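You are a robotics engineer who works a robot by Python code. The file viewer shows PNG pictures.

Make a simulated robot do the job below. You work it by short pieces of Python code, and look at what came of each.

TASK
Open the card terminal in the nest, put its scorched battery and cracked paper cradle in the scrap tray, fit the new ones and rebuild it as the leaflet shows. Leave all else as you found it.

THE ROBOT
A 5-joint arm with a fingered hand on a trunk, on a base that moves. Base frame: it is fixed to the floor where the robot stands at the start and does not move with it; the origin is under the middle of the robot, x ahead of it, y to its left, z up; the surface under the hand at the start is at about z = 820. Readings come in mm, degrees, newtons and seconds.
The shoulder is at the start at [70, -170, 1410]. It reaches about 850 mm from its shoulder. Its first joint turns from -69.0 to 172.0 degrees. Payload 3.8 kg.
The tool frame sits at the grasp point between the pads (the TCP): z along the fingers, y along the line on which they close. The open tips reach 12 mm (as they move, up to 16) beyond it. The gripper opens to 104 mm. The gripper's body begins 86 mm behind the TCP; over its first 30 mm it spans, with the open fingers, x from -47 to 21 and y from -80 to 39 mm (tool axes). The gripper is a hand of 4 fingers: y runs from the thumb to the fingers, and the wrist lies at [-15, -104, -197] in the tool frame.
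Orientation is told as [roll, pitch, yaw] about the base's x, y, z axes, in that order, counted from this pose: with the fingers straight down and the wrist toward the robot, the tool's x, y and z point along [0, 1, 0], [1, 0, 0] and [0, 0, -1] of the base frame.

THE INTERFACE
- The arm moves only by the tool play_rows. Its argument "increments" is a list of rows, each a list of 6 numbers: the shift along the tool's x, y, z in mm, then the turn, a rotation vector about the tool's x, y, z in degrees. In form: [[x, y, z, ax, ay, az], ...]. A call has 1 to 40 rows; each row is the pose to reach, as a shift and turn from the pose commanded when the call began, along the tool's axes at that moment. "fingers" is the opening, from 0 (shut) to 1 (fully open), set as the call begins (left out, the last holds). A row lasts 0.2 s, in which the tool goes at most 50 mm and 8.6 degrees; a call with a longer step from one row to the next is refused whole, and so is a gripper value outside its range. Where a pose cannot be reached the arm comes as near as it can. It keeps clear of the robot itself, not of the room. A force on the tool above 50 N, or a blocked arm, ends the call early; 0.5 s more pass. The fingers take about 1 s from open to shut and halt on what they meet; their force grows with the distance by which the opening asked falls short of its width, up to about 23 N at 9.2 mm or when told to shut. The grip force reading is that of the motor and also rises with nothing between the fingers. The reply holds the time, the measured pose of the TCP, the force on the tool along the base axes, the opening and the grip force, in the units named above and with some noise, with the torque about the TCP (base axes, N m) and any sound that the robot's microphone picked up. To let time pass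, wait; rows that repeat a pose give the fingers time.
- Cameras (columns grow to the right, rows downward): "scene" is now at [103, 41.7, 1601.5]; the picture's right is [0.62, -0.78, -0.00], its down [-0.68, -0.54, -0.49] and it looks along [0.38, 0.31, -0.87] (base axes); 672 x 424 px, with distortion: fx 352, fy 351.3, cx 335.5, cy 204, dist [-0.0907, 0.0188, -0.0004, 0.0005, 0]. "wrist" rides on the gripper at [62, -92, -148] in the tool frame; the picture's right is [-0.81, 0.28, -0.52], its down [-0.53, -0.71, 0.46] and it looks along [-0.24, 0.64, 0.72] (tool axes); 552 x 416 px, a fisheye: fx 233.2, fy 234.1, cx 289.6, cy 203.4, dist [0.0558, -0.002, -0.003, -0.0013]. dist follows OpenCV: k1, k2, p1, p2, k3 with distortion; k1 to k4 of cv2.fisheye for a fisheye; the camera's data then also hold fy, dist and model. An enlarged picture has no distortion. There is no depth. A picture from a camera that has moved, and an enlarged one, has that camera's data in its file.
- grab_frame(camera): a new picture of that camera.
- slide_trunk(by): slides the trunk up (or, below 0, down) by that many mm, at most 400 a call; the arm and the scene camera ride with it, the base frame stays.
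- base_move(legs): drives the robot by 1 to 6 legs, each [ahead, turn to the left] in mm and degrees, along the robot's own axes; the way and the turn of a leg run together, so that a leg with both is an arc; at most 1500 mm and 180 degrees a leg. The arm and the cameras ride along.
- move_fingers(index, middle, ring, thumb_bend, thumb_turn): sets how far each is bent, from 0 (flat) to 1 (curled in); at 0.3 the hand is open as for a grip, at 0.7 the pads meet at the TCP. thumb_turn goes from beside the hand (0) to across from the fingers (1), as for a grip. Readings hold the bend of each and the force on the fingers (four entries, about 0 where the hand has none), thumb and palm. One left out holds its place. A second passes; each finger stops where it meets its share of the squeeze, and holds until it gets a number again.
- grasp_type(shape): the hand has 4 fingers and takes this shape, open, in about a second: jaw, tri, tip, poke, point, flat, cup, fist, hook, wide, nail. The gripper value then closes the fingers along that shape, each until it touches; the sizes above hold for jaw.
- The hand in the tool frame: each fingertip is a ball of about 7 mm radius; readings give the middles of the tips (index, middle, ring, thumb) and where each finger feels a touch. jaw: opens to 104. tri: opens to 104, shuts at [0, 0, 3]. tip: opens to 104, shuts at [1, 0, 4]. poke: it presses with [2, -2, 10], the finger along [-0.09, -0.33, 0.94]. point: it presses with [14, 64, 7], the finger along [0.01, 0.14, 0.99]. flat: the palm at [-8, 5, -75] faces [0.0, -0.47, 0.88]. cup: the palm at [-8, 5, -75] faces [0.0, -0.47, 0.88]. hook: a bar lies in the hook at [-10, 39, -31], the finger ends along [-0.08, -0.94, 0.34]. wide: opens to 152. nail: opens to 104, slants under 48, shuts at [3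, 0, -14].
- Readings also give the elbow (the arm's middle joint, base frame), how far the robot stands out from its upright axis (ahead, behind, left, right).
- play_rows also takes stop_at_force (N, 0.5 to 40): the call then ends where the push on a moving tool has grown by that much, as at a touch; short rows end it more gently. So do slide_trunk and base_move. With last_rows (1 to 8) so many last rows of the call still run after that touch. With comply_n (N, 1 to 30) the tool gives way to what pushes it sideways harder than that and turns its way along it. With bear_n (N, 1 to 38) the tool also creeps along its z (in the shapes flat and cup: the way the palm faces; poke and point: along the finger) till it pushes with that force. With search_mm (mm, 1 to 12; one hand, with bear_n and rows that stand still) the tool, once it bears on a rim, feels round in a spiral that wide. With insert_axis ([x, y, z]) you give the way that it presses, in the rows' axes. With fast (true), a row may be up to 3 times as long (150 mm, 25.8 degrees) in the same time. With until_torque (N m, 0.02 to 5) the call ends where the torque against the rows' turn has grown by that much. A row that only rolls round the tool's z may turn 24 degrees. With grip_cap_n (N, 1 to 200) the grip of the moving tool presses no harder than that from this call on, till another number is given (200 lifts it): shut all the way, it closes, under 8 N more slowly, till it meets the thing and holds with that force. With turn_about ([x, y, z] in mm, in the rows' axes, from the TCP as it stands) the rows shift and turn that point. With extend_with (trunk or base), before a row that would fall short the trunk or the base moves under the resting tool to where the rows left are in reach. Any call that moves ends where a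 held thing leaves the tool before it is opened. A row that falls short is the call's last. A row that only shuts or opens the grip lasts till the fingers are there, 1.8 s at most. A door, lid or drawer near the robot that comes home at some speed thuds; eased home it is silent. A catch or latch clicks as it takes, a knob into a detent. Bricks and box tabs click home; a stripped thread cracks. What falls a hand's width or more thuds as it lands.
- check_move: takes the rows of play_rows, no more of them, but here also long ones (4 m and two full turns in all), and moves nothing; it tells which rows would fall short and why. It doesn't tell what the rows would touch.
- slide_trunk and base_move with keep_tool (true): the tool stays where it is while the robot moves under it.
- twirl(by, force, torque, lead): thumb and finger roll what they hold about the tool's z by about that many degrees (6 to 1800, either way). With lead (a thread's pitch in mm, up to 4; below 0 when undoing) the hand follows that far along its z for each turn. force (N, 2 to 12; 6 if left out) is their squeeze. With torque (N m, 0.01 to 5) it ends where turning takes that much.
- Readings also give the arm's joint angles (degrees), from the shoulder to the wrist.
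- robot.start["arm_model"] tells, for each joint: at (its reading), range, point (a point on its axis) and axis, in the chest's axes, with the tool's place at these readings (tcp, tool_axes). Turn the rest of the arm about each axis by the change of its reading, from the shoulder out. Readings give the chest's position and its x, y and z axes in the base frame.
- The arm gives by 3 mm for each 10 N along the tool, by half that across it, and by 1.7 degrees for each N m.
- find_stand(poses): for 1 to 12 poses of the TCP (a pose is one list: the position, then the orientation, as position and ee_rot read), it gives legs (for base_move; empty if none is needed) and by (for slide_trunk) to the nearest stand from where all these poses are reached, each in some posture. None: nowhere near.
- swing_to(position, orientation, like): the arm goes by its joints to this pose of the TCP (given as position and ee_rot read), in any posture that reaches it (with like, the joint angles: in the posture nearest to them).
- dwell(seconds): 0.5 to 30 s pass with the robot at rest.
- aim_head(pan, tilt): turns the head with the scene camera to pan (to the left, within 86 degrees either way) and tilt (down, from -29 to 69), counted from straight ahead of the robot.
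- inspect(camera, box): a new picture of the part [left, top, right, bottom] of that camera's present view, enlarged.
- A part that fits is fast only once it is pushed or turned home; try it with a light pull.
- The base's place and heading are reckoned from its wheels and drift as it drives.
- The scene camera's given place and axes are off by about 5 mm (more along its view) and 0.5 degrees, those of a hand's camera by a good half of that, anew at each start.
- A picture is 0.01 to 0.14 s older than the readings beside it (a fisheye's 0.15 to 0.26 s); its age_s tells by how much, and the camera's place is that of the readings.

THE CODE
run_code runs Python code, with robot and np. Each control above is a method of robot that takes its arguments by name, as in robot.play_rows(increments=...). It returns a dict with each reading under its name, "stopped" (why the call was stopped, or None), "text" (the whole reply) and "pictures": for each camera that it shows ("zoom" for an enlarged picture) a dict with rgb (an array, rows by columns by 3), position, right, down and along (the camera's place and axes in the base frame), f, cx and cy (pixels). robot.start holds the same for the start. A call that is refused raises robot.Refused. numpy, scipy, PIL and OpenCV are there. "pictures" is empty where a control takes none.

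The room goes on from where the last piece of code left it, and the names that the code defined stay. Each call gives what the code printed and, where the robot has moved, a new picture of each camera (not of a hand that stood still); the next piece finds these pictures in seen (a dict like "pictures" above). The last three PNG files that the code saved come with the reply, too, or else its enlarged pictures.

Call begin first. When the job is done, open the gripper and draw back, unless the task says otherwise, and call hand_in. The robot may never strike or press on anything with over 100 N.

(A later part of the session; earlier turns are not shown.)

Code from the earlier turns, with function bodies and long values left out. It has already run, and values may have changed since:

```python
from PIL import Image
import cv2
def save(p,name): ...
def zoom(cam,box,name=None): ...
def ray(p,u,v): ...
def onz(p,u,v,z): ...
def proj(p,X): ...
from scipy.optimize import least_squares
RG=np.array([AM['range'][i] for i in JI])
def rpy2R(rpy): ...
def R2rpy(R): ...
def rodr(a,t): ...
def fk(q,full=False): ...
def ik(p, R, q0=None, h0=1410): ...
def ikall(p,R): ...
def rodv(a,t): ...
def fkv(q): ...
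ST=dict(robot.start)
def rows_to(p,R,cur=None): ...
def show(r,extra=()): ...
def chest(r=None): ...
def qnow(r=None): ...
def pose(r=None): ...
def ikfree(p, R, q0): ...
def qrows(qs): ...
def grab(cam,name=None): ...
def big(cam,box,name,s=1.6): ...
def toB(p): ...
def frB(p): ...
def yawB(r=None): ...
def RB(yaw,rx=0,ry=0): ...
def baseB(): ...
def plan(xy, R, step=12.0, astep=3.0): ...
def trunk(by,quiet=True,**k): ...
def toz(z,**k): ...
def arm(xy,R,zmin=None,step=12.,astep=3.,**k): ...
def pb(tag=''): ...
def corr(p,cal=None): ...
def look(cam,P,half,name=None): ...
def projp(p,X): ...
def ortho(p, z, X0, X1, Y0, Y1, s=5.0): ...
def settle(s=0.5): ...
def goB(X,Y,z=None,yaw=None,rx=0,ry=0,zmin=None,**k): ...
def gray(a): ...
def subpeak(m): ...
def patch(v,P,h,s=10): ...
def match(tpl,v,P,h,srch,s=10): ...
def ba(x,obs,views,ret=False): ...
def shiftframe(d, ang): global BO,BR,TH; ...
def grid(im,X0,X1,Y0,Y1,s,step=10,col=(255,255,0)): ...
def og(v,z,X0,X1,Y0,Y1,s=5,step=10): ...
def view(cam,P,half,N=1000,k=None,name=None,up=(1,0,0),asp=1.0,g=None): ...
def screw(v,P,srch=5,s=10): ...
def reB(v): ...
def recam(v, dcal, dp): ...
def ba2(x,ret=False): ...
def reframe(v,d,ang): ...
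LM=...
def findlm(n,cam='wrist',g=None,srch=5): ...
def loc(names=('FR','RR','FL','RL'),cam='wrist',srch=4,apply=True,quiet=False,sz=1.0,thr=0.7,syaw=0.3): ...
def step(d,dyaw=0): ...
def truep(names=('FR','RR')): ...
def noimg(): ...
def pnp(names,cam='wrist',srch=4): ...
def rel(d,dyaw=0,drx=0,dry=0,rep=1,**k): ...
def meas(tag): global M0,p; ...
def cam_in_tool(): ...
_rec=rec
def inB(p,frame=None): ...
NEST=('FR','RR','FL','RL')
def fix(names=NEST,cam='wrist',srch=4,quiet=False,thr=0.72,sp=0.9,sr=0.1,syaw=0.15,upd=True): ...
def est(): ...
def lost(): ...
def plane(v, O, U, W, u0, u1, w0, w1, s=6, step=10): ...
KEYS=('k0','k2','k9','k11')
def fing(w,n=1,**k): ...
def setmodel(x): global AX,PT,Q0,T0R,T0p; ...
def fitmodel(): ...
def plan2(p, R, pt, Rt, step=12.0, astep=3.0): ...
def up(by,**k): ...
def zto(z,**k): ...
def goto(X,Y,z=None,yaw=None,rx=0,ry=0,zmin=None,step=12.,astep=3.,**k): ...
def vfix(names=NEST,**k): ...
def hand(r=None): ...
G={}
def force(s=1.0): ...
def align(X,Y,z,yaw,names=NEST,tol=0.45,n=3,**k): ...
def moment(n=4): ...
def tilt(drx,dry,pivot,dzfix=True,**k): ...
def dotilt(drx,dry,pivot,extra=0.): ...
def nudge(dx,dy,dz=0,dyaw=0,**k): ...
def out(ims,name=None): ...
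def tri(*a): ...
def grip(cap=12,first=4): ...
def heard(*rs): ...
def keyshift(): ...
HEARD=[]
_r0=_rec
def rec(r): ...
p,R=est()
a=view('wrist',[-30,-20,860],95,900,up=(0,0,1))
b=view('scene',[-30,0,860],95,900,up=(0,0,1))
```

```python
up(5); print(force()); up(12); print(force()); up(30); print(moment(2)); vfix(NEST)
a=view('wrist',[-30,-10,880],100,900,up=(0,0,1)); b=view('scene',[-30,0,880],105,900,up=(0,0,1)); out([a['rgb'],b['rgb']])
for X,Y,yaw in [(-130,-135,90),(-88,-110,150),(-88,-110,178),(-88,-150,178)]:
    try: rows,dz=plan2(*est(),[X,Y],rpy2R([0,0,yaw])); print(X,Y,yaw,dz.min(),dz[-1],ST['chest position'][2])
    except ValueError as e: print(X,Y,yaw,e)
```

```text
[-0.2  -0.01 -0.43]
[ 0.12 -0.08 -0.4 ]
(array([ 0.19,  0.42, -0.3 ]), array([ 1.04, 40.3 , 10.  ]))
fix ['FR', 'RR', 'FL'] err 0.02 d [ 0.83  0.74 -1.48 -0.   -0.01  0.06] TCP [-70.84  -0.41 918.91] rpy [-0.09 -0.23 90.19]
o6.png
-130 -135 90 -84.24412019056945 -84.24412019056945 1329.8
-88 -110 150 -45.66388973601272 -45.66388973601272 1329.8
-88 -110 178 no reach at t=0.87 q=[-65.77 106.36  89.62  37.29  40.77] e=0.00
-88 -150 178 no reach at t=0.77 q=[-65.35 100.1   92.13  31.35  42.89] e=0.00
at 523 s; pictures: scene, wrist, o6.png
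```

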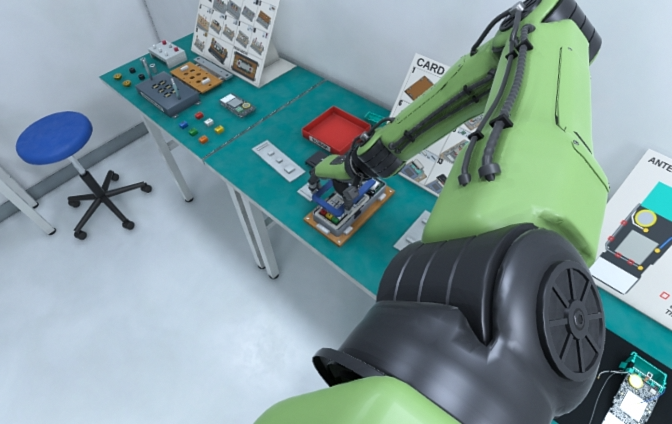

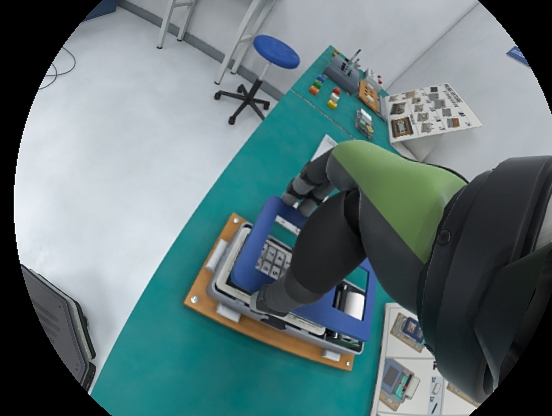

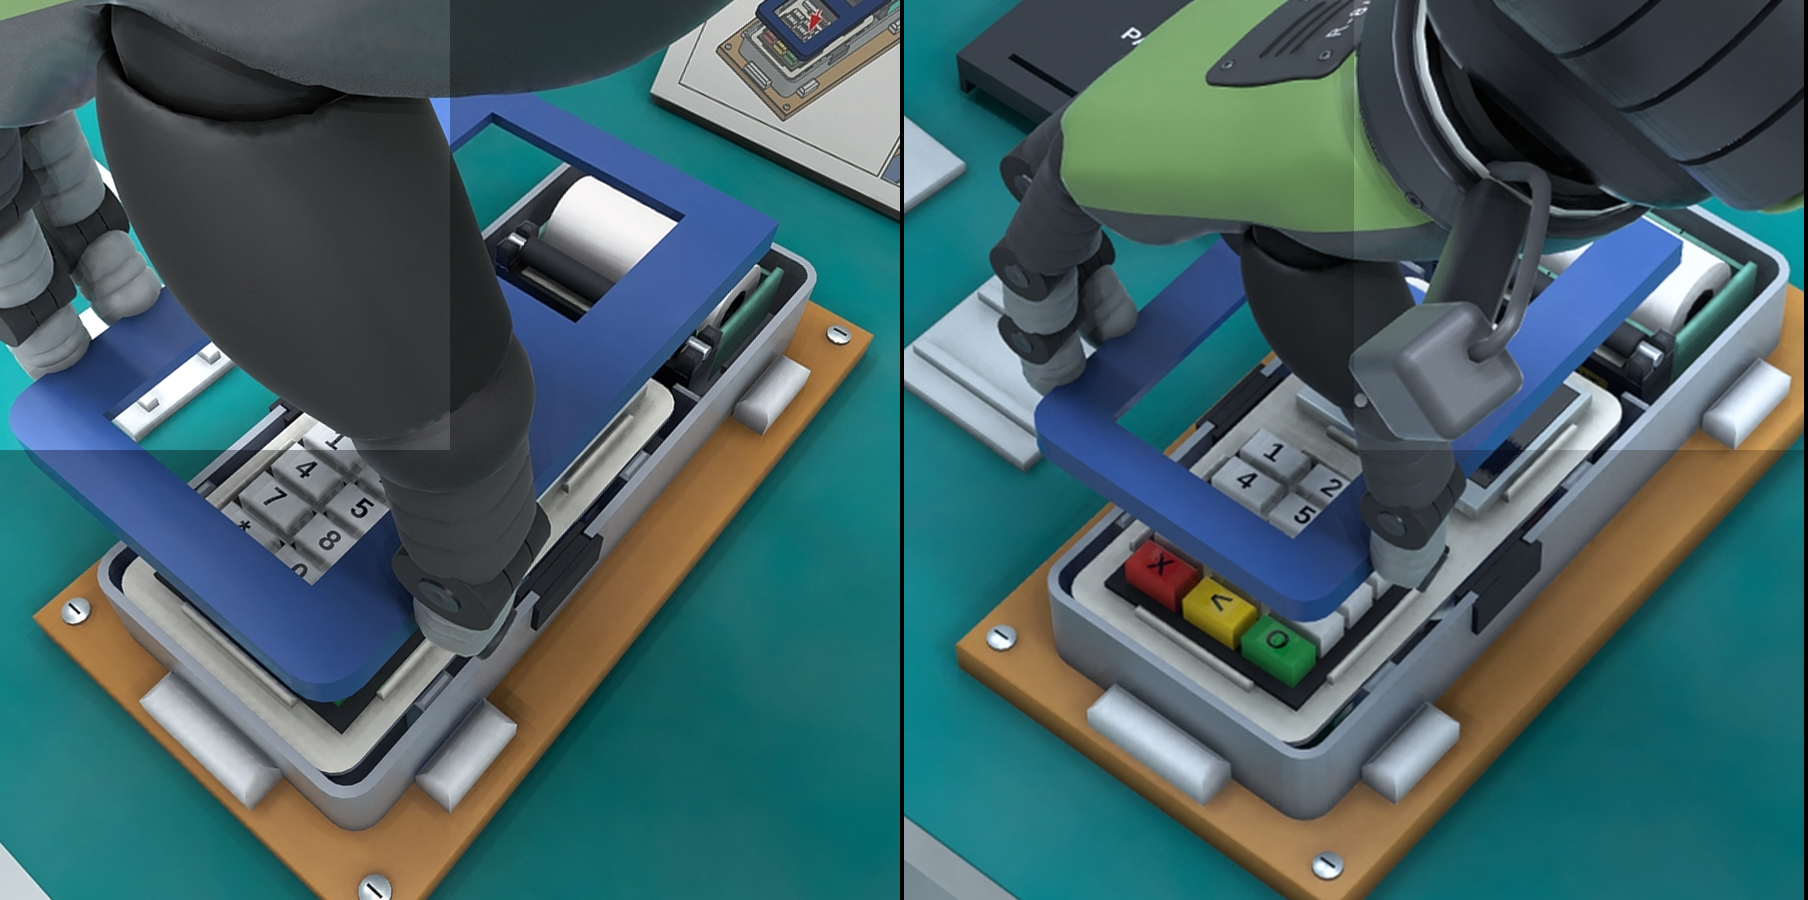

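```python
goto(-136.5,-135,905,90,step=10); vfix(NEST); zto(846); settle()
r=up(-18,stop_at_force=3); print(force()); hand(); print(ST.get('touch')); fix(NEST)
a=view('wrist',[-95,-135,830],90,800,up=(0,0,1)); b=view('scene',[-95,-135,830],95,800,up=(0,0,1)); out([a['rgb'],b['rgb']])
```

```text
fix: nothing found
t 532.9 pos [413.0, 37.9, 832.0] rot [0.3, -0.2, 98.2] F [1.2, -1.0, 0.7] w 77.1 h 1326.3 q [-52.0, 63.3, 117.8, -29.8, 66.0] stop the force on the tool changed by as much as was asked; the commanded pose is now the measured one
[-0.09 -0.08  0.32]
w 76.4 ff 16.0 [8.4, 7.5, 0.0, 0.1, 15.9, 0.0] tips [[9.2, 46.3, 3.5], [-8.5, 46.6, 3.5], [-24.7, -4.3, -65.9], [1.3, -47.2, 3.9]] F [-0.3, -0.5, 0.9] M [0.02, 0.02, 0.0]
[[8.9, 41.9, 3.6], [-9.0, 40.6, 3.7], None, [0.8, -41.9, 3.5]]
fix: nothing found
o7.png
at 534 s; pictures: scene, wrist, o7.png
```

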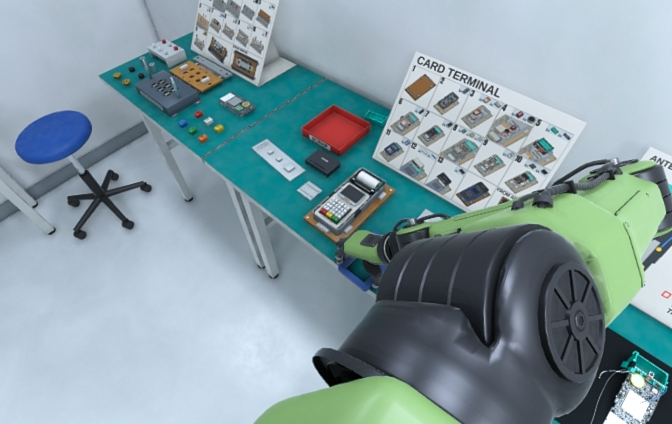

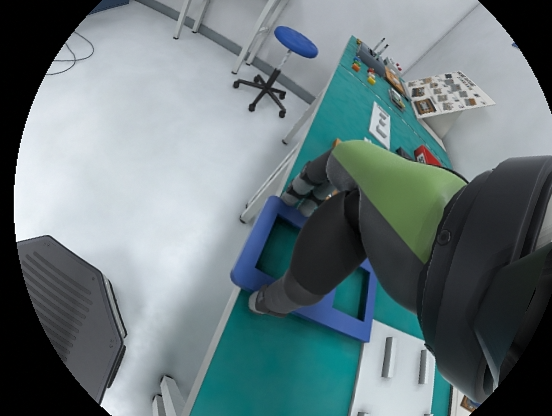

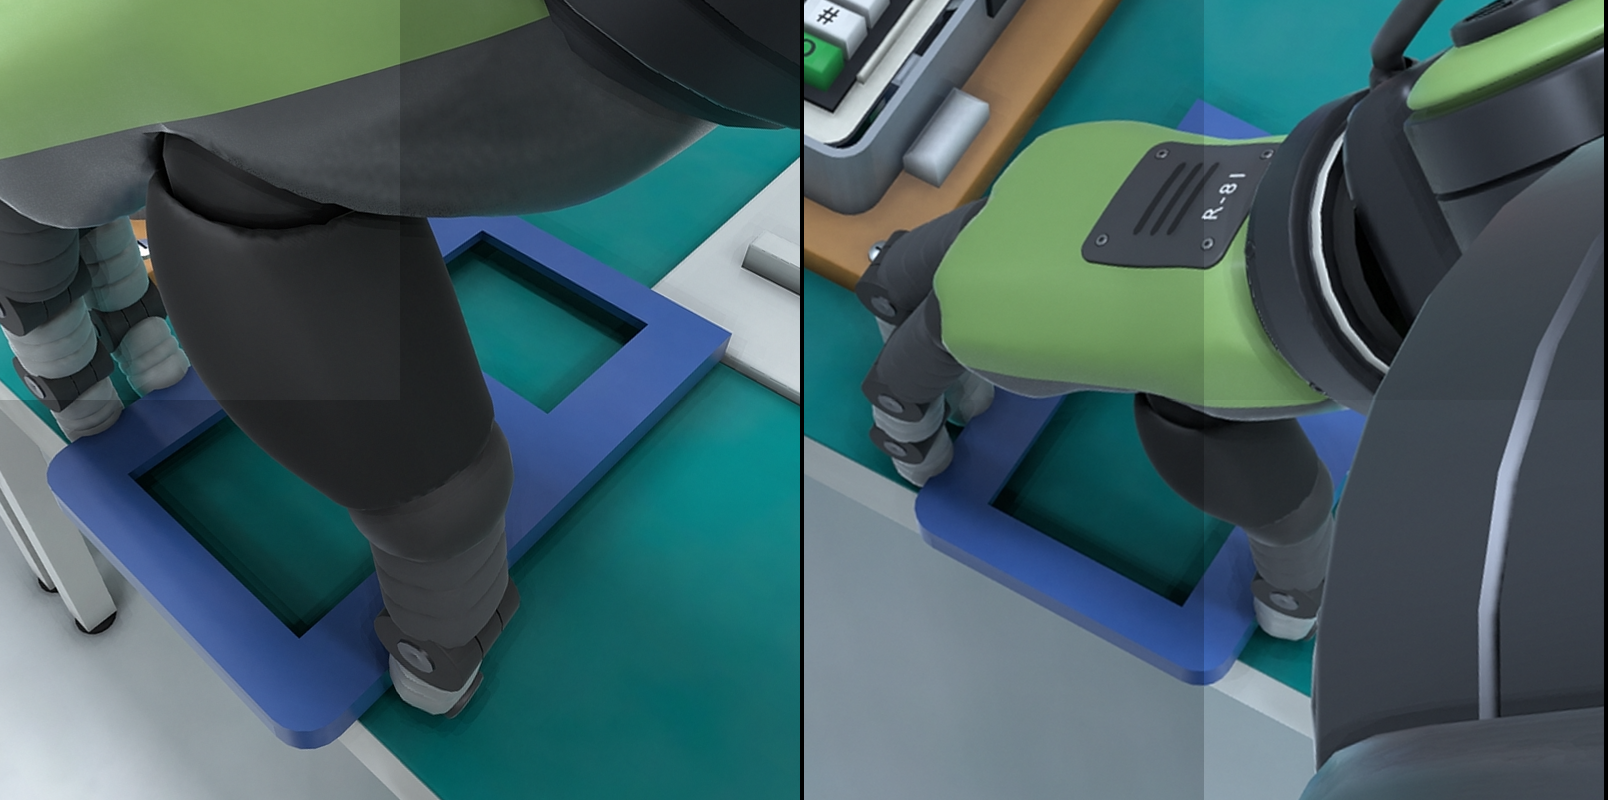

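```python
G['top_tab']=est()
fing(1,3,grip_cap_n=200); up(25); settle(); zto(925); lost()
goto(30,-60,935,90); vfix(NEST)
TS=view('wrist',[-97,-135,830],95,1000)
F2=view('wrist',[-28,0,855],85,1300)
goto(50,80,950,90); vfix(NEST)
F1=view('wrist',[-28,0,855],85,1300)
print(F1['position'],F2['position'])
out([og(F1,857,-102,48,-48,48,8,10),og(F2,857,-102,48,-48,48,8,10)])
```

```text
fix ['FR'] err 0.01 d [ 0.71  0.92  0.14  0.05 -0.04 -0.07] TCP [ 29.25 -59.36 936.07] rpy [ 0.22 -0.01 90.1 ]
fix ['FR', 'RR', 'FL'] err 0.06 d [-0.05  0.54 -0.5   0.09  0.04  0.06] TCP [ 48.46  81.33 951.07] rpy [-0.26 -0.12 89.99]
[  -9.42  -10.89 1100.  ] [ -27.19 -151.41 1085.66]
o8.png
at 551 s; pictures: scene, wrist, o8.png
```

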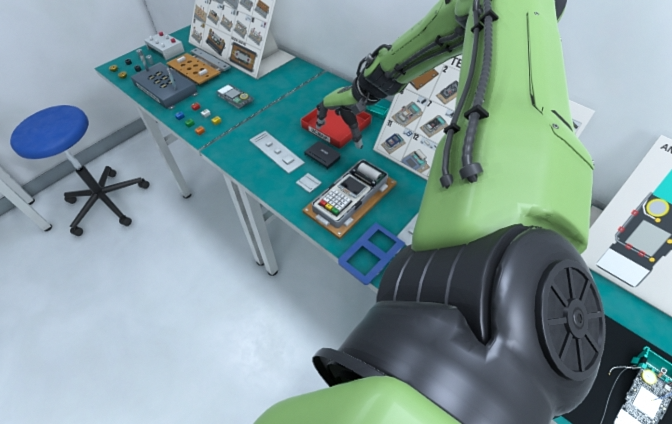

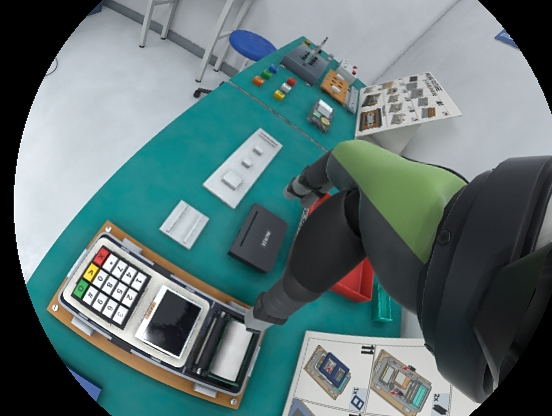

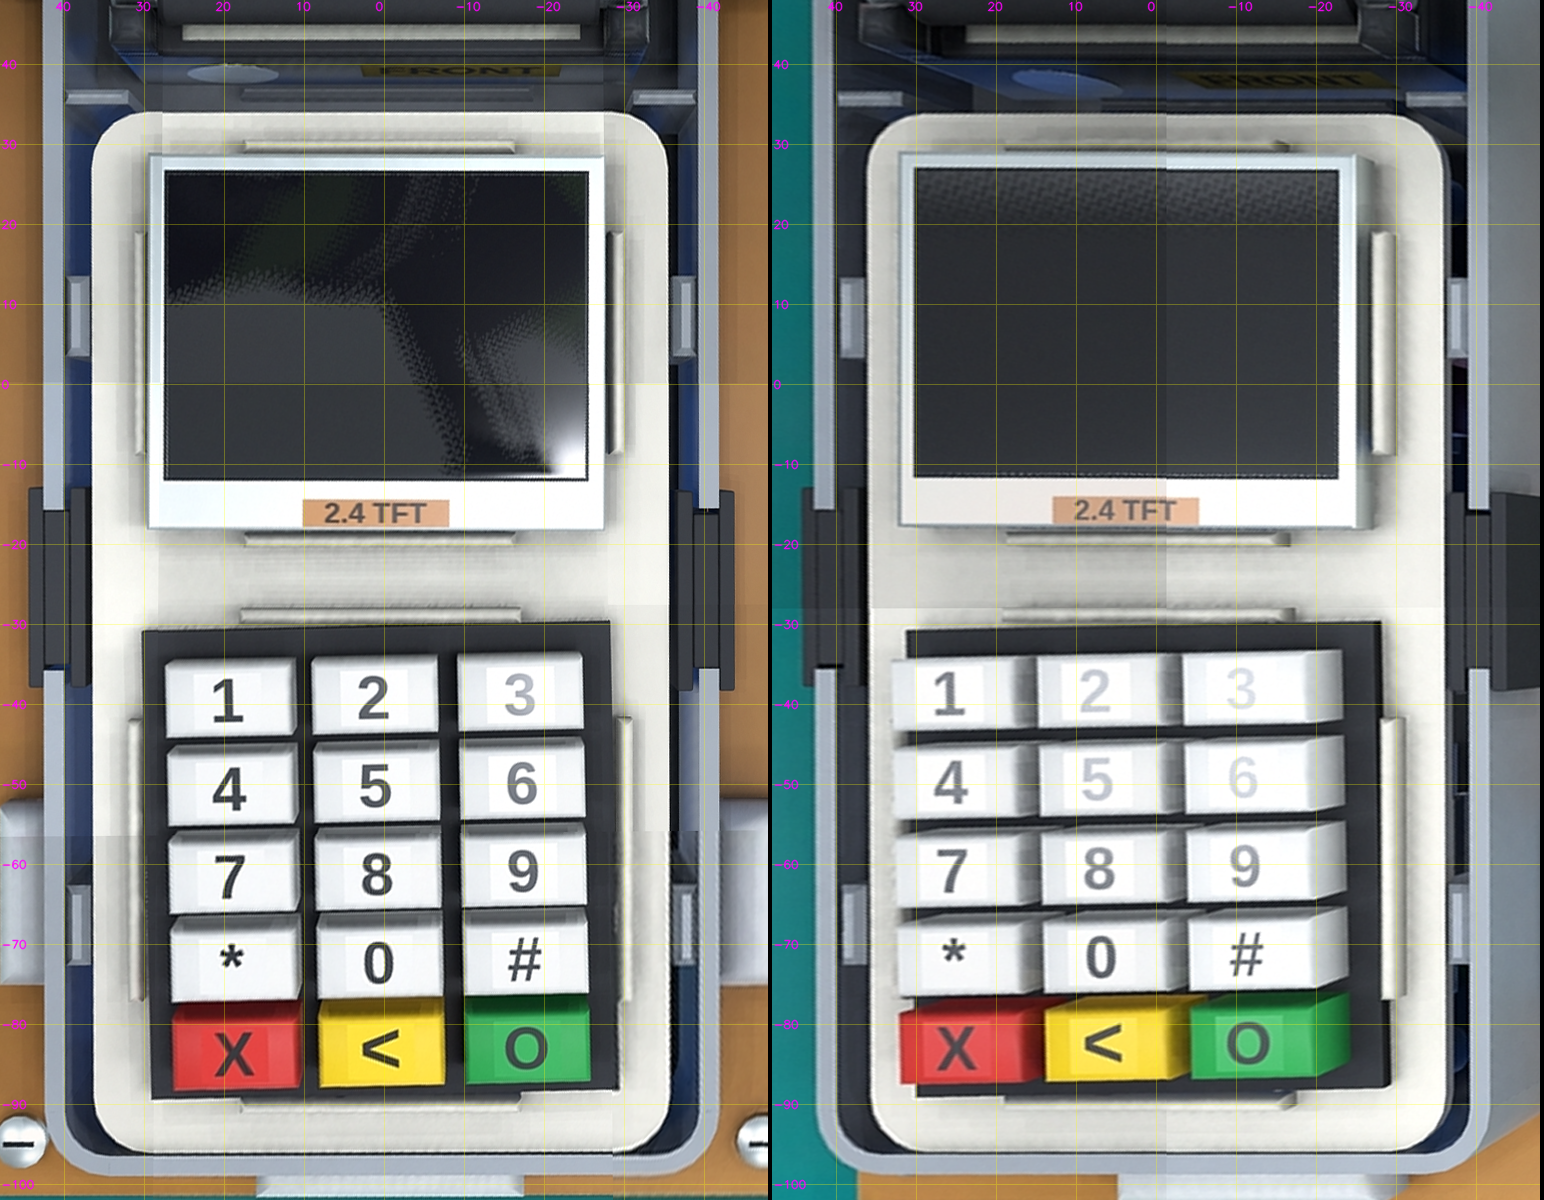

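```python
lost(); goto(-60,0,1040,90); settle()
g=grab('scene'); c,C=chest(); camc=C.T@(g['position']-c); qa=qnow(); pa,_=fk(qa); print(qa,pa,camc)
def res(q):
    p,R=fk(q); d=camc-p; d/=np.linalg.norm(d)
    return np.r_[(R[:,0]-d)*500,(q-qa)*0.15,(p-pa)*0.05]
s_=least_squares(res,qa,bounds=(RG[:,0]+3,RG[:,1]-3)); qb=s_.x; print(qb,fk(qb,True),s_.fun[:3]/500)
qs=[qa+(qb-qa)*t for t in np.linspace(0,1,21)[1:]]
print([np.round(toB(C@fk(q)[0]+c)) for q in qs[::4]+[qb]])
print(robot.check_move(increments=qrows(qs))['text'])
```

```text
[-53.3 100.4 104.7 -16.6 102.6] [ 404.21 -451.77 -414.65] [ 97.84 -60.7  202.42]
[-38.71  75.04  84.14  61.48 105.35] (array([ 341.36, -358.16, -322.54]), array([[-0.37,  0.93,  0.02],
       [ 0.46,  0.17,  0.87],
       [ 0.81,  0.34, -0.49]]), array([[  69.75, -100.  ,   -0.03],
       [  69.14, -168.75,   -0.72],
       [  37.46, -498.17,  -87.1 ],
       [ 246.4 , -554.44, -273.57],
       [ 277.35, -510.35, -283.89]])) [ 0.  0. -0.]
[array([ -65.,   -1., 1039.]), array([ -87.,   -6., 1046.]), array([-109.,  -15., 1061.]), array([-128.,  -29., 1083.]), array([-143.,  -48., 1110.]), array([-149.,  -67., 1131.])]
every row is in reach
fingertips at the last pose, as now bent (base frame): [[362.0, 147.0, 1155.0], [368.0, 157.0, 1141.0], [448.0, 115.0, 1134.0], [409.0, 49.0, 1110.0]]
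at 560 s; pictures: scene, wrist
```

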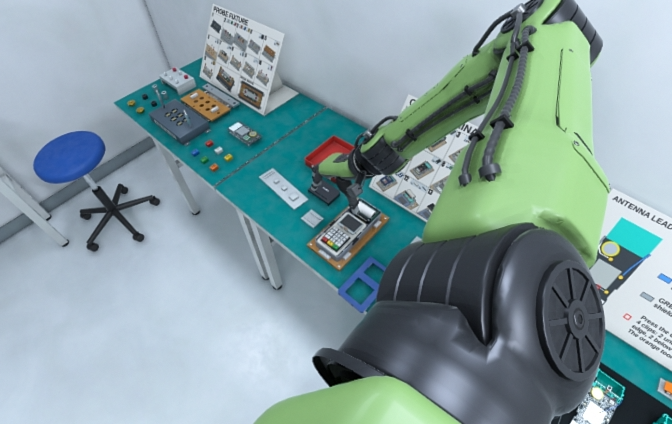

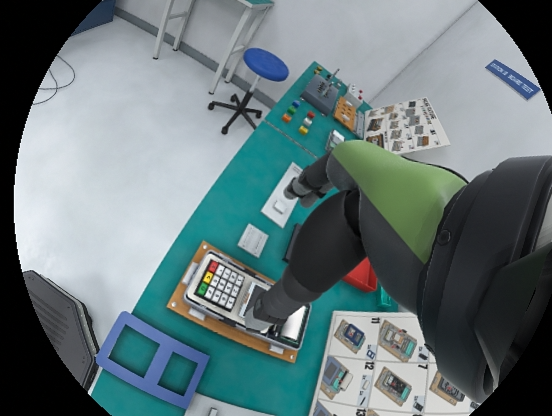

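```python
show(robot.play_rows(increments=qrows(qs))); lost(); settle()
def prof(tag):
    p,R=est(); v=view('scene',p+R@[0,0,-15],75,800,up=-R[:,2],k=1)
    im=plane(v,p,R[:,1],-R[:,2],-65,65,-25,50,4.6)
    for t in ST['fingertips']:
        if t[2]>-35: cv2.circle(im,(int((t[1]+65)*4.6),int((50+t[2])*4.6)),int(7*4.6),(255,0,0),1)
    cv2.putText(im,tag+' w%.0f'%ST['width'],(200,335),0,.6,(255,255,255),2); return im
ims=[]
for sh,ws in (('tip',(0.72,0.5,0.3,0.1)),('nail',(0.6,0.55,0.46,0.3,0.1))):
    rec(robot.grasp_type(shape=sh))
    for w in ws: fing(w,3); settle(); ims.append(prof(sh))
Image.fromarray(np.vstack([np.hstack(ims[i:i+3]) for i in (0,3,6)])).save('prof.png')
```

```text
t 566.4 pos [388.4, 102.0, 1131.0] rot [59.2, -19.3, 111.3] F [0.5, 0.2, 0.2] w 97.1 h 1453.0 q [-38.7, 75.0, 84.3, 61.1, 105.7] stop None
at 588 s; pictures: scene, wrist, prof.png
```

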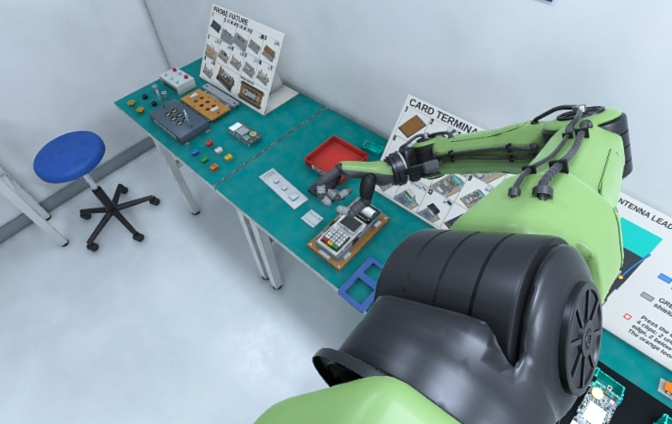

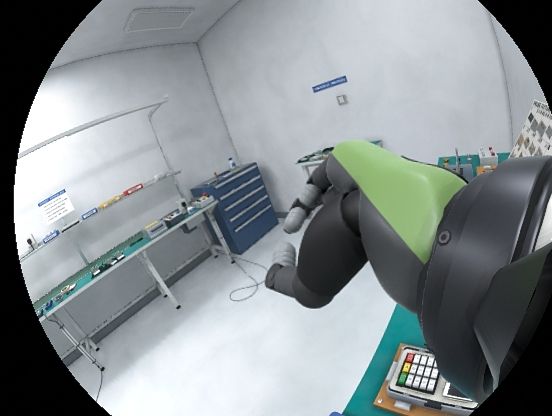

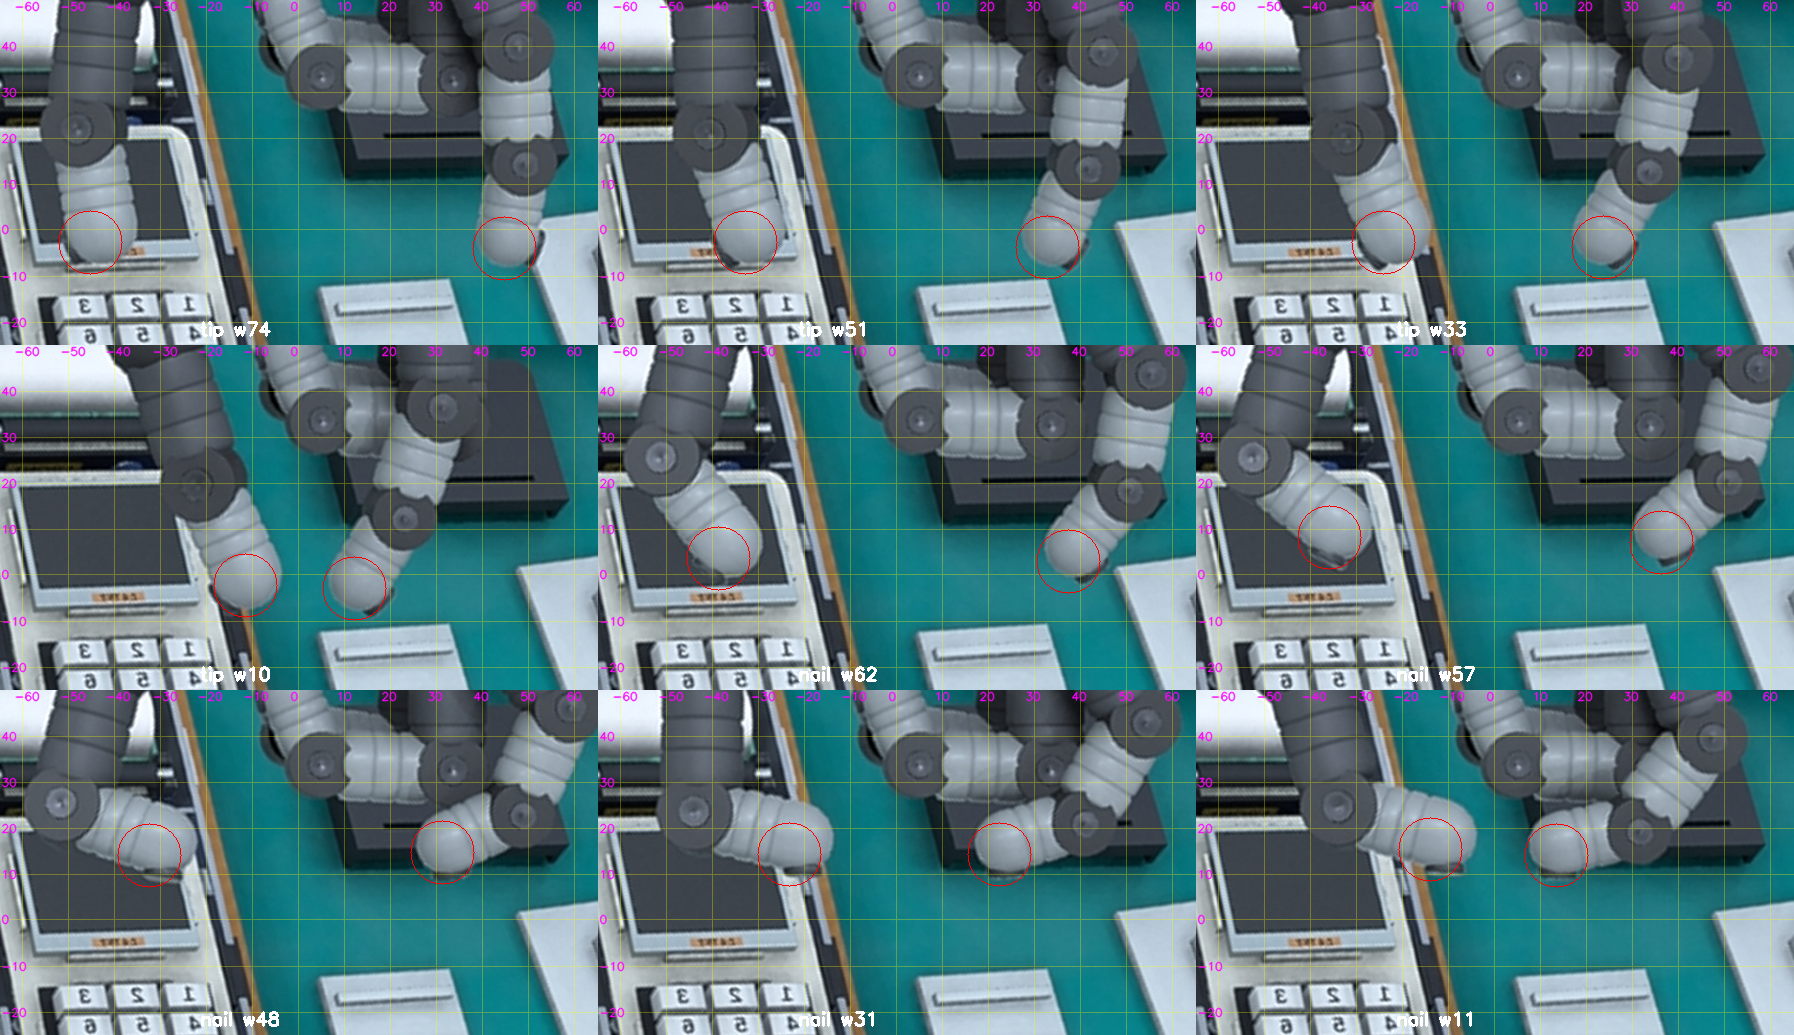

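```python
rec(robot.grasp_type(shape='tip'))
qb=qnow(); show(robot.play_rows(increments=qrows([qb+(qa-qb)*t for t in np.linspace(0,1,21)[1:]]))); lost()
def align(X,Y,z,yaw,names=NEST,tol=0.5,n=3,rx=0,ry=0,**k):
    for i in range(n):
        p,R=est(); e=R2rpy(R)
        keep=i>0 and max(abs(e[0]-rx),abs(e[1]-ry))<0.3
        goto(X,Y,z,(e[2] if i>0 and abs(e[2]-yaw)<0.15 else yaw),*(e[:2] if keep else (rx,ry))); vfix(names,**{**k,'quiet':True}); p,R=est(); e=R2rpy(R)-[rx,ry,yaw]; e=(e+180)%360-180
        if np.abs(p[:2]-[X,Y]).max()<tol and abs(e[2])<0.25 and np.abs(e[:2]).max()<0.35: break
    print('aligned',p,R2rpy(R),'tries',i+1)
def opento(w,cap=200):
    fing(w/104.,3,grip_cap_n=cap); return settle()
opento(58); hand()
align(-35.5,0.4,882,91.3,ry=-1.3)
r=zto(866,stop_at_force=1.8); print(force()); fix(NEST); hand(); print(ST.get('touch'))
a=view('wrist',[-45,0,862],55,700,up=(0,0,1)); b=view('scene',[-45,0,862],65,700,up=(0,0,1)); out([a['rgb'],b['rgb']])
```

```text
t 594.1 pos [469.8, 179.6, 1038.1] rot [-0.1, 0.0, 98.9] F [1.0, 0.2, -0.5] w 89.8 h 1453.8 q [-53.3, 100.3, 104.6, -16.3, 102.3] stop None
w 58.5 ff 0.0 [0.0, 0.1, 0.1, 0.0, 0.0, 0.1] tips [[0.1, 36.6, 3.9], [-9.7, -4.3, -46.6], [-25.5, -7.2, -54.9], [0.0, -36.5, 2.9]] F [-0.1, -0.3, -0.6] M [0.02, 0.0, -0.01]
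aligned [-35.53   0.57 882.09] [-0.2  -1.33 91.17] tries 2
t 602.8 pos [491.3, 185.5, 869.3] rot [-0.2, -1.2, 99.8] F [1.1, 0.2, 1.1] w 58.6 h 1286.1 q [-51.9, 97.0, 100.1, -11.4, 98.2] stop the force on the tool changed by as much as was asked; the commanded pose is now the measured one
[ 0.15 -0.19  1.48]
fix ['FR', 'RR', 'FL'] err 0.02 d [ 0.46 -0.49 -0.84 -0.06 -0.02 -0.  ] TCP [-35.77   0.53 869.27] rpy [-0.29 -1.37 91.19]
w 58.3 ff 0.0 [0.0, 0.0, 0.0, 0.0, 1.4, 0.0] tips [[0.1, 36.6, 3.9], [-9.7, -4.3, -46.6], [-25.5, -7.2, -54.9], [0.0, -36.5, 2.9]] F [0.2, 0.1, 0.8] M [-0.05, -0.07, -0.01]
[None, None, None, [4.1, -41.6, 12.4]]
o9.png
at 604 s; pictures: scene, wrist, o9.png
```

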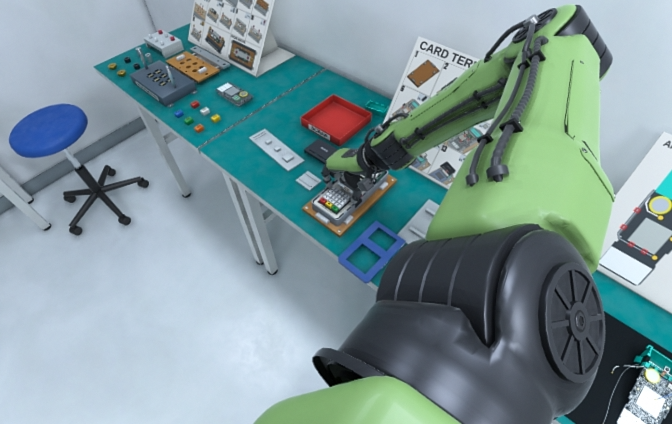

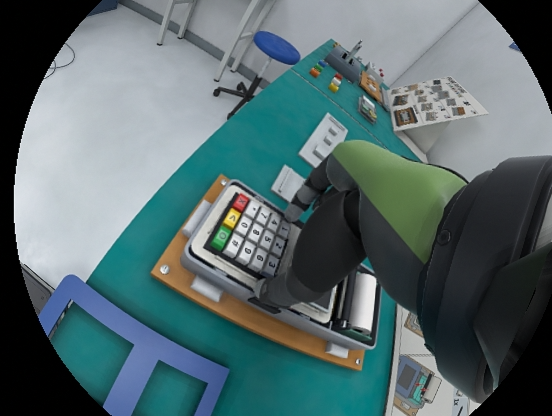

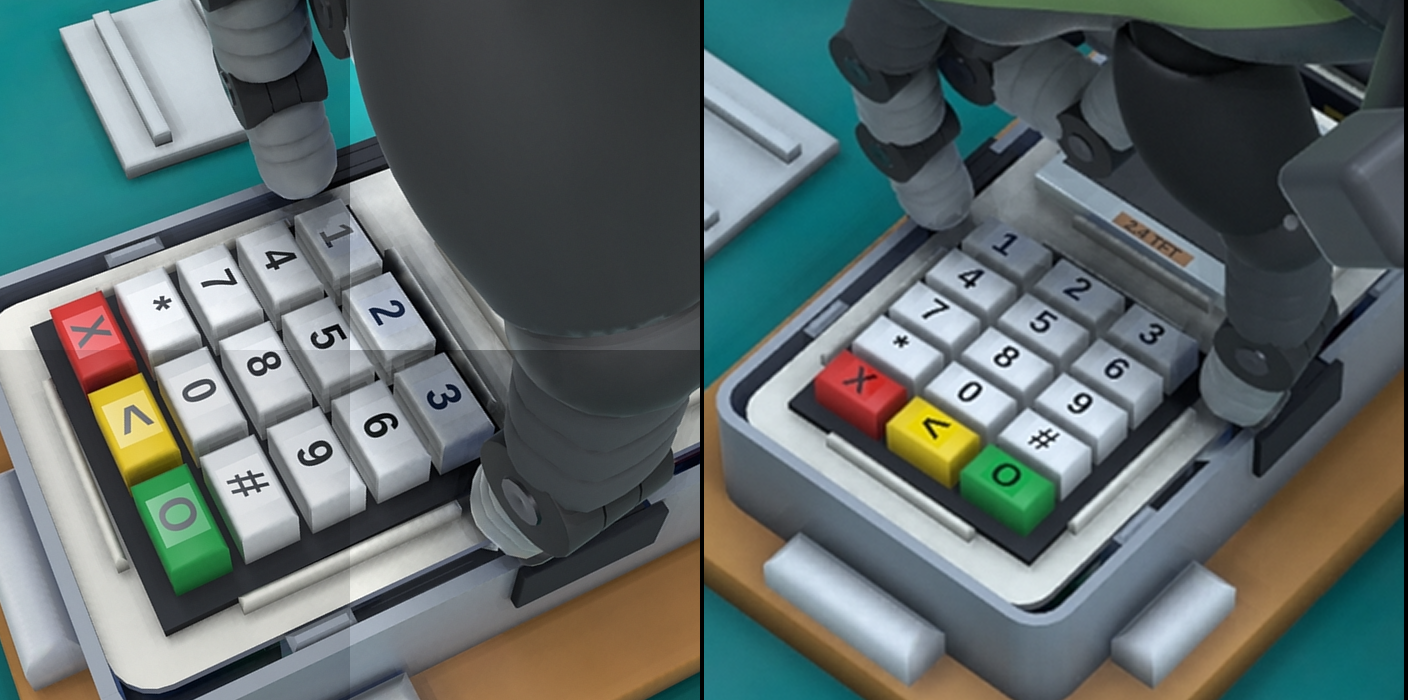

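```python
up(0.8); opento(53.5); hand(); print(ST.get('touch'))
r=up(-3.5,stop_at_force=1.8); print(force()); fix(NEST); hand(); print(ST.get('touch'))
grip(4,4); fix(NEST); G['keypad']=est()
up(1.5); print(force(),ST.get('touch')); up(2); print(force(),ST.get('touch')); hand()
a=view('wrist',[-45,0,862],55,700,up=(0,0,1)); b=view('scene',[-45,0,862],65,700,up=(0,0,1)); out([a['rgb'],b['rgb']])
```

```text
w 53.8 ff 0.0 [0.0, 0.1, 0.1, 0.0, 0.0, 0.0] tips [[-0.2, 34.0, 4.4], [-9.7, -4.3, -46.6], [-25.5, -7.2, -54.9], [0.5, -35.3, 2.7]] F [-0.5, 0.1, -0.6] M [-0.02, -0.04, 0.0]
None
t 607.0 pos [492.3, 184.2, 867.8] rot [-0.2, -1.2, 99.8] F [0.3, 0.0, 0.6] w 53.8 h 1285.6 q [-51.9, 96.9, 100.1, -11.4, 98.2] stop the force on the tool changed by as much as was asked; the commanded pose is now the measured one
[-0.27 -0.46  1.89]
fix ['FR', 'RR', 'FL'] err 0.02 d [-0.05  0.59 -0.34  0.01  0.02 -0.01] TCP [-36.34   0.28 868.96] rpy [-0.22 -1.3  91.17]
w 55.2 ff 0.0 [0.0, 0.0, 0.0, 0.0, 3.4, 0.0] tips [[-0.2, 34.0, 4.4], [-9.7, -4.3, -46.6], [-25.5, -7.2, -54.9], [-0.7, -35.4, 4.2]] F [-0.3, -0.3, 3.8] M [-0.14, -0.01, -0.03]
[None, None, None, [0.4, -38.8, 12.5]]
w 44.8 ff 4.6 [3.7, 0.0, 0.1, 0.1, 3.9, 0.1] tips [[-0.3, 29.0, 4.6], [-9.1, -3.9, -54.3], [-25.5, -6.1, -62.5], [0.0, -32.4, 3.0]] F [0.4, -0.2, 0.8] M [-0.04, -0.04, 0.04]
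touch [[0.0, 23.8, 4.1], None, None, [-0.1, -26.7, 3.8]] F [0.03 0.15 1.17]
fix ['FR', 'RR', 'FL'] err 0.04 d [ 0.91  1.77 -0.29  0.02 -0.06  0.02] TCP [-36.01   0.15 868.47] rpy [-0.31 -1.47 91.14]
[0.11 0.19 0.23] [[0.2, 23.9, 3.8], None, None, [-0.1, -26.6, 3.8]]
[-0.39  0.42 -0.41] [[-0.2, 24.0, 4.1], None, None, [0.2, -26.2, 4.3]]
w 44.4 ff 3.6 [3.8, 0.0, 0.0, 0.0, 3.5, 0.0] tips [[-0.3, 29.0, 4.6], [-9.1, -3.9, -54.3], [-25.5, -6.1, -62.5], [0.0, -32.4, 3.0]] F [-1.0, 0.1, -0.4] M [0.0, 0.01, -0.03]
o10.png
at 614 s; pictures: scene, wrist, o10.png
```

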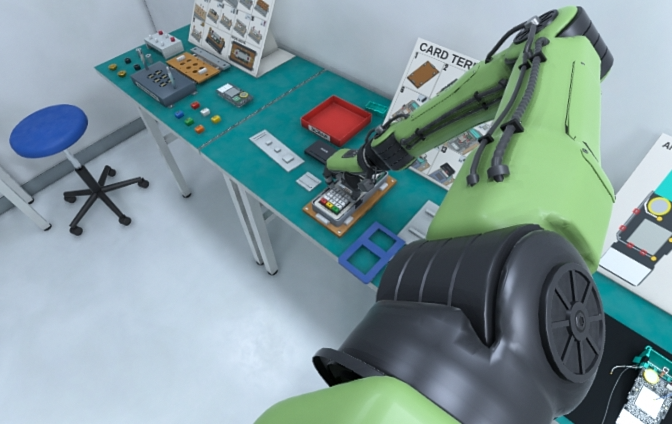

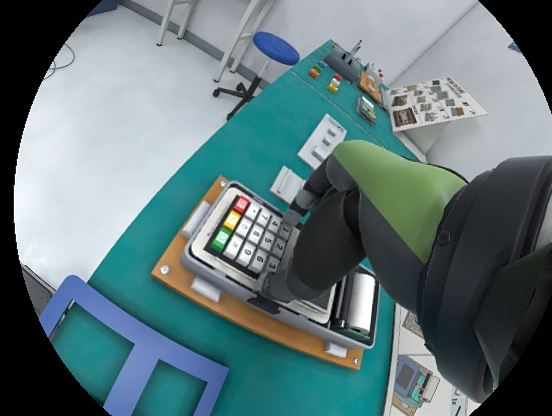

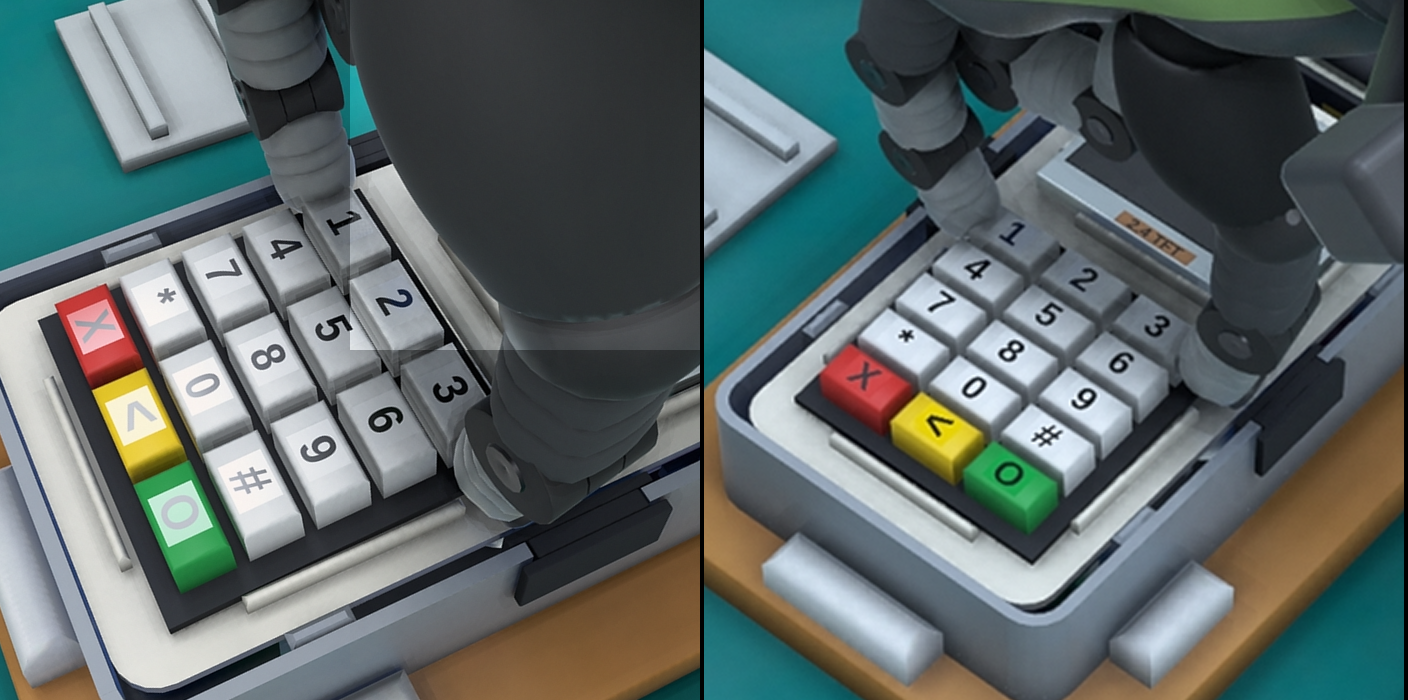

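```python
fing(0,2,grip_cap_n=6); up(8); settle(); up(20); print(force(),ST.get('touch')); hand(); fix(NEST)
print([ (k,findlm(k)[1]) for k in ()])
a=view('wrist',[-50,0,885],60,700,up=(0,0,1)); b=view('scene',[-50,0,880],70,700,up=(0,0,1)); out([a['rgb'],b['rgb']])
```

```text
[ 0.19 -0.21 -0.28] [[0.2, 24.7, 4.3], None, None, [-0.1, -26.5, 3.3]]
w 45.0 ff 5.4 [6.2, 0.1, 0.0, 0.1, 6.2, 0.0] tips [[0.1, 27.1, 4.5], [-8.8, -2.6, -58.3], [-25.3, -3.2, -64.7], [0.0, -32.4, 3.0]] F [0.5, -0.4, 0.5] M [0.03, 0.0, -0.01]
fix ['FR', 'RR', 'FL'] err 0.02 d [ 0.59  0.22 -0.54 -0.01 -0.02 -0.  ] TCP [-36.2   -0.54 900.6 ] rpy [-0.27 -1.41 91.17]
[]
o11.png
at 618 s; pictures: scene, wrist, o11.png
```

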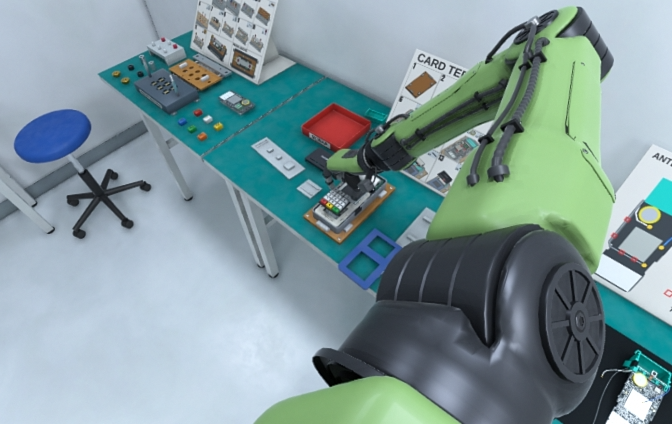

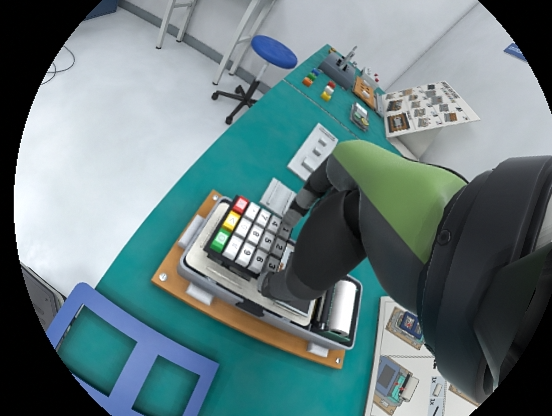

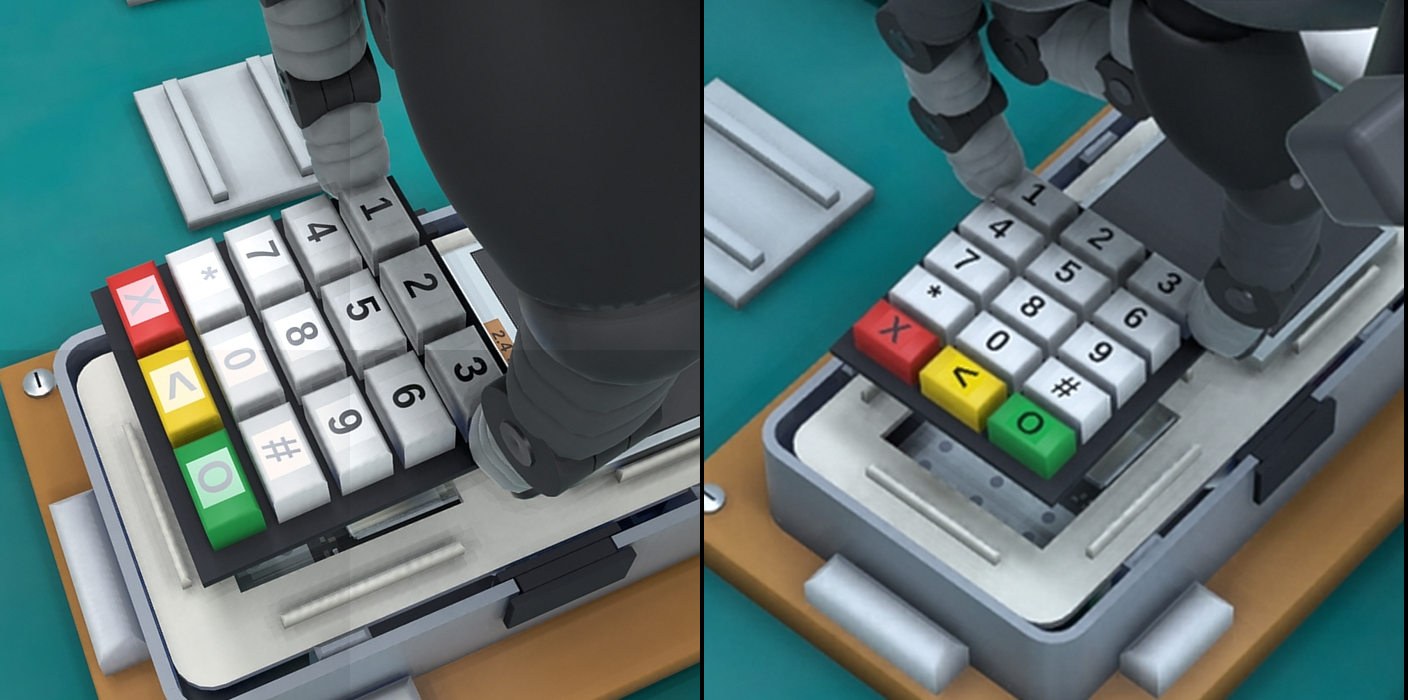

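```python
goto(-82,145,900,90,ry=-1.3,step=8); vfix(NEST); zto(845); settle()
r=up(-18,stop_at_force=2); print(force()); hand(); print(ST.get('touch')); fix(NEST); G['keypad_tab']=est()
opento(62); up(30); settle(); zto(930)
goto(10,75,935,90); vfix(NEST)
F1=view('wrist',[-50,0,852],55,1000)
KP=view('wrist',[-105,145,828],55,700)
goto(10,-30,925,90); vfix(NEST)
F2=view('wrist',[-50,0,852],55,1000)
print(F1['position'],F2['position'])
out([og(F1,856.4,-100,-10,-45,45,8,10),og(F2,856.4,-100,-10,-45,45,8,10),og(KP,830.2,-150,-60,100,190,4,10)])
```

```text
fix ['FL', 'RL'] err 0.01 d [-0.03  0.76  0.02  0.03 -0.   -0.  ] TCP [-81.37 146.33 899.92] rpy [-0.13 -1.26 89.97]
t 628.4 pos [425.7, 323.2, 831.4] rot [0.1, -1.3, 98.7] F [-0.1, -0.7, 2.7] w 45.5 h 1139.6 q [-53.4, 129.9, 91.4, -3.6, 132.2] stop the force on the tool changed by as much as was asked; the commanded pose is now the measured one
[-0.46 -0.67  3.08]
w 42.3 ff 6.4 [5.3, 0.1, 0.0, 0.0, 6.6, 0.0] tips [[0.4, 28.7, 5.2], [-9.4, -3.0, -59.3], [-25.3, -3.2, -64.7], [-0.1, -31.3, 4.0]] F [-0.2, -0.5, 2.9] M [0.04, 0.02, 0.04]
[[0.0, 22.7, 4.7], None, None, [-0.7, -26.8, 4.0]]
fix ['FL'] err 0.01 d [-1.28 -0.13 -0.28 -0.    0.04 -0.  ] TCP [-82.27 146.88 834.22] rpy [-0.05 -1.33 90.11]
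fix ['FR', 'RR', 'FL', 'RL'] err 0.03 d [-0.42 -0.02 -0.68  0.02  0.05 -0.02] TCP [ 10.5   75.5  935.05] rpy [-0.11  0.41 90.06]
fix ['FR', 'RR'] err 0.02 d [ 2.1   0.78 -1.11  0.02 -0.09  0.04] TCP [  9.66 -30.14 925.93] rpy [ 0.09 -0.05 89.95]
[ -46.88  -15.41 1084.98] [ -47.37 -122.14 1075.32]
o12.png
at 644 s; pictures: scene, wrist, o12.png
```

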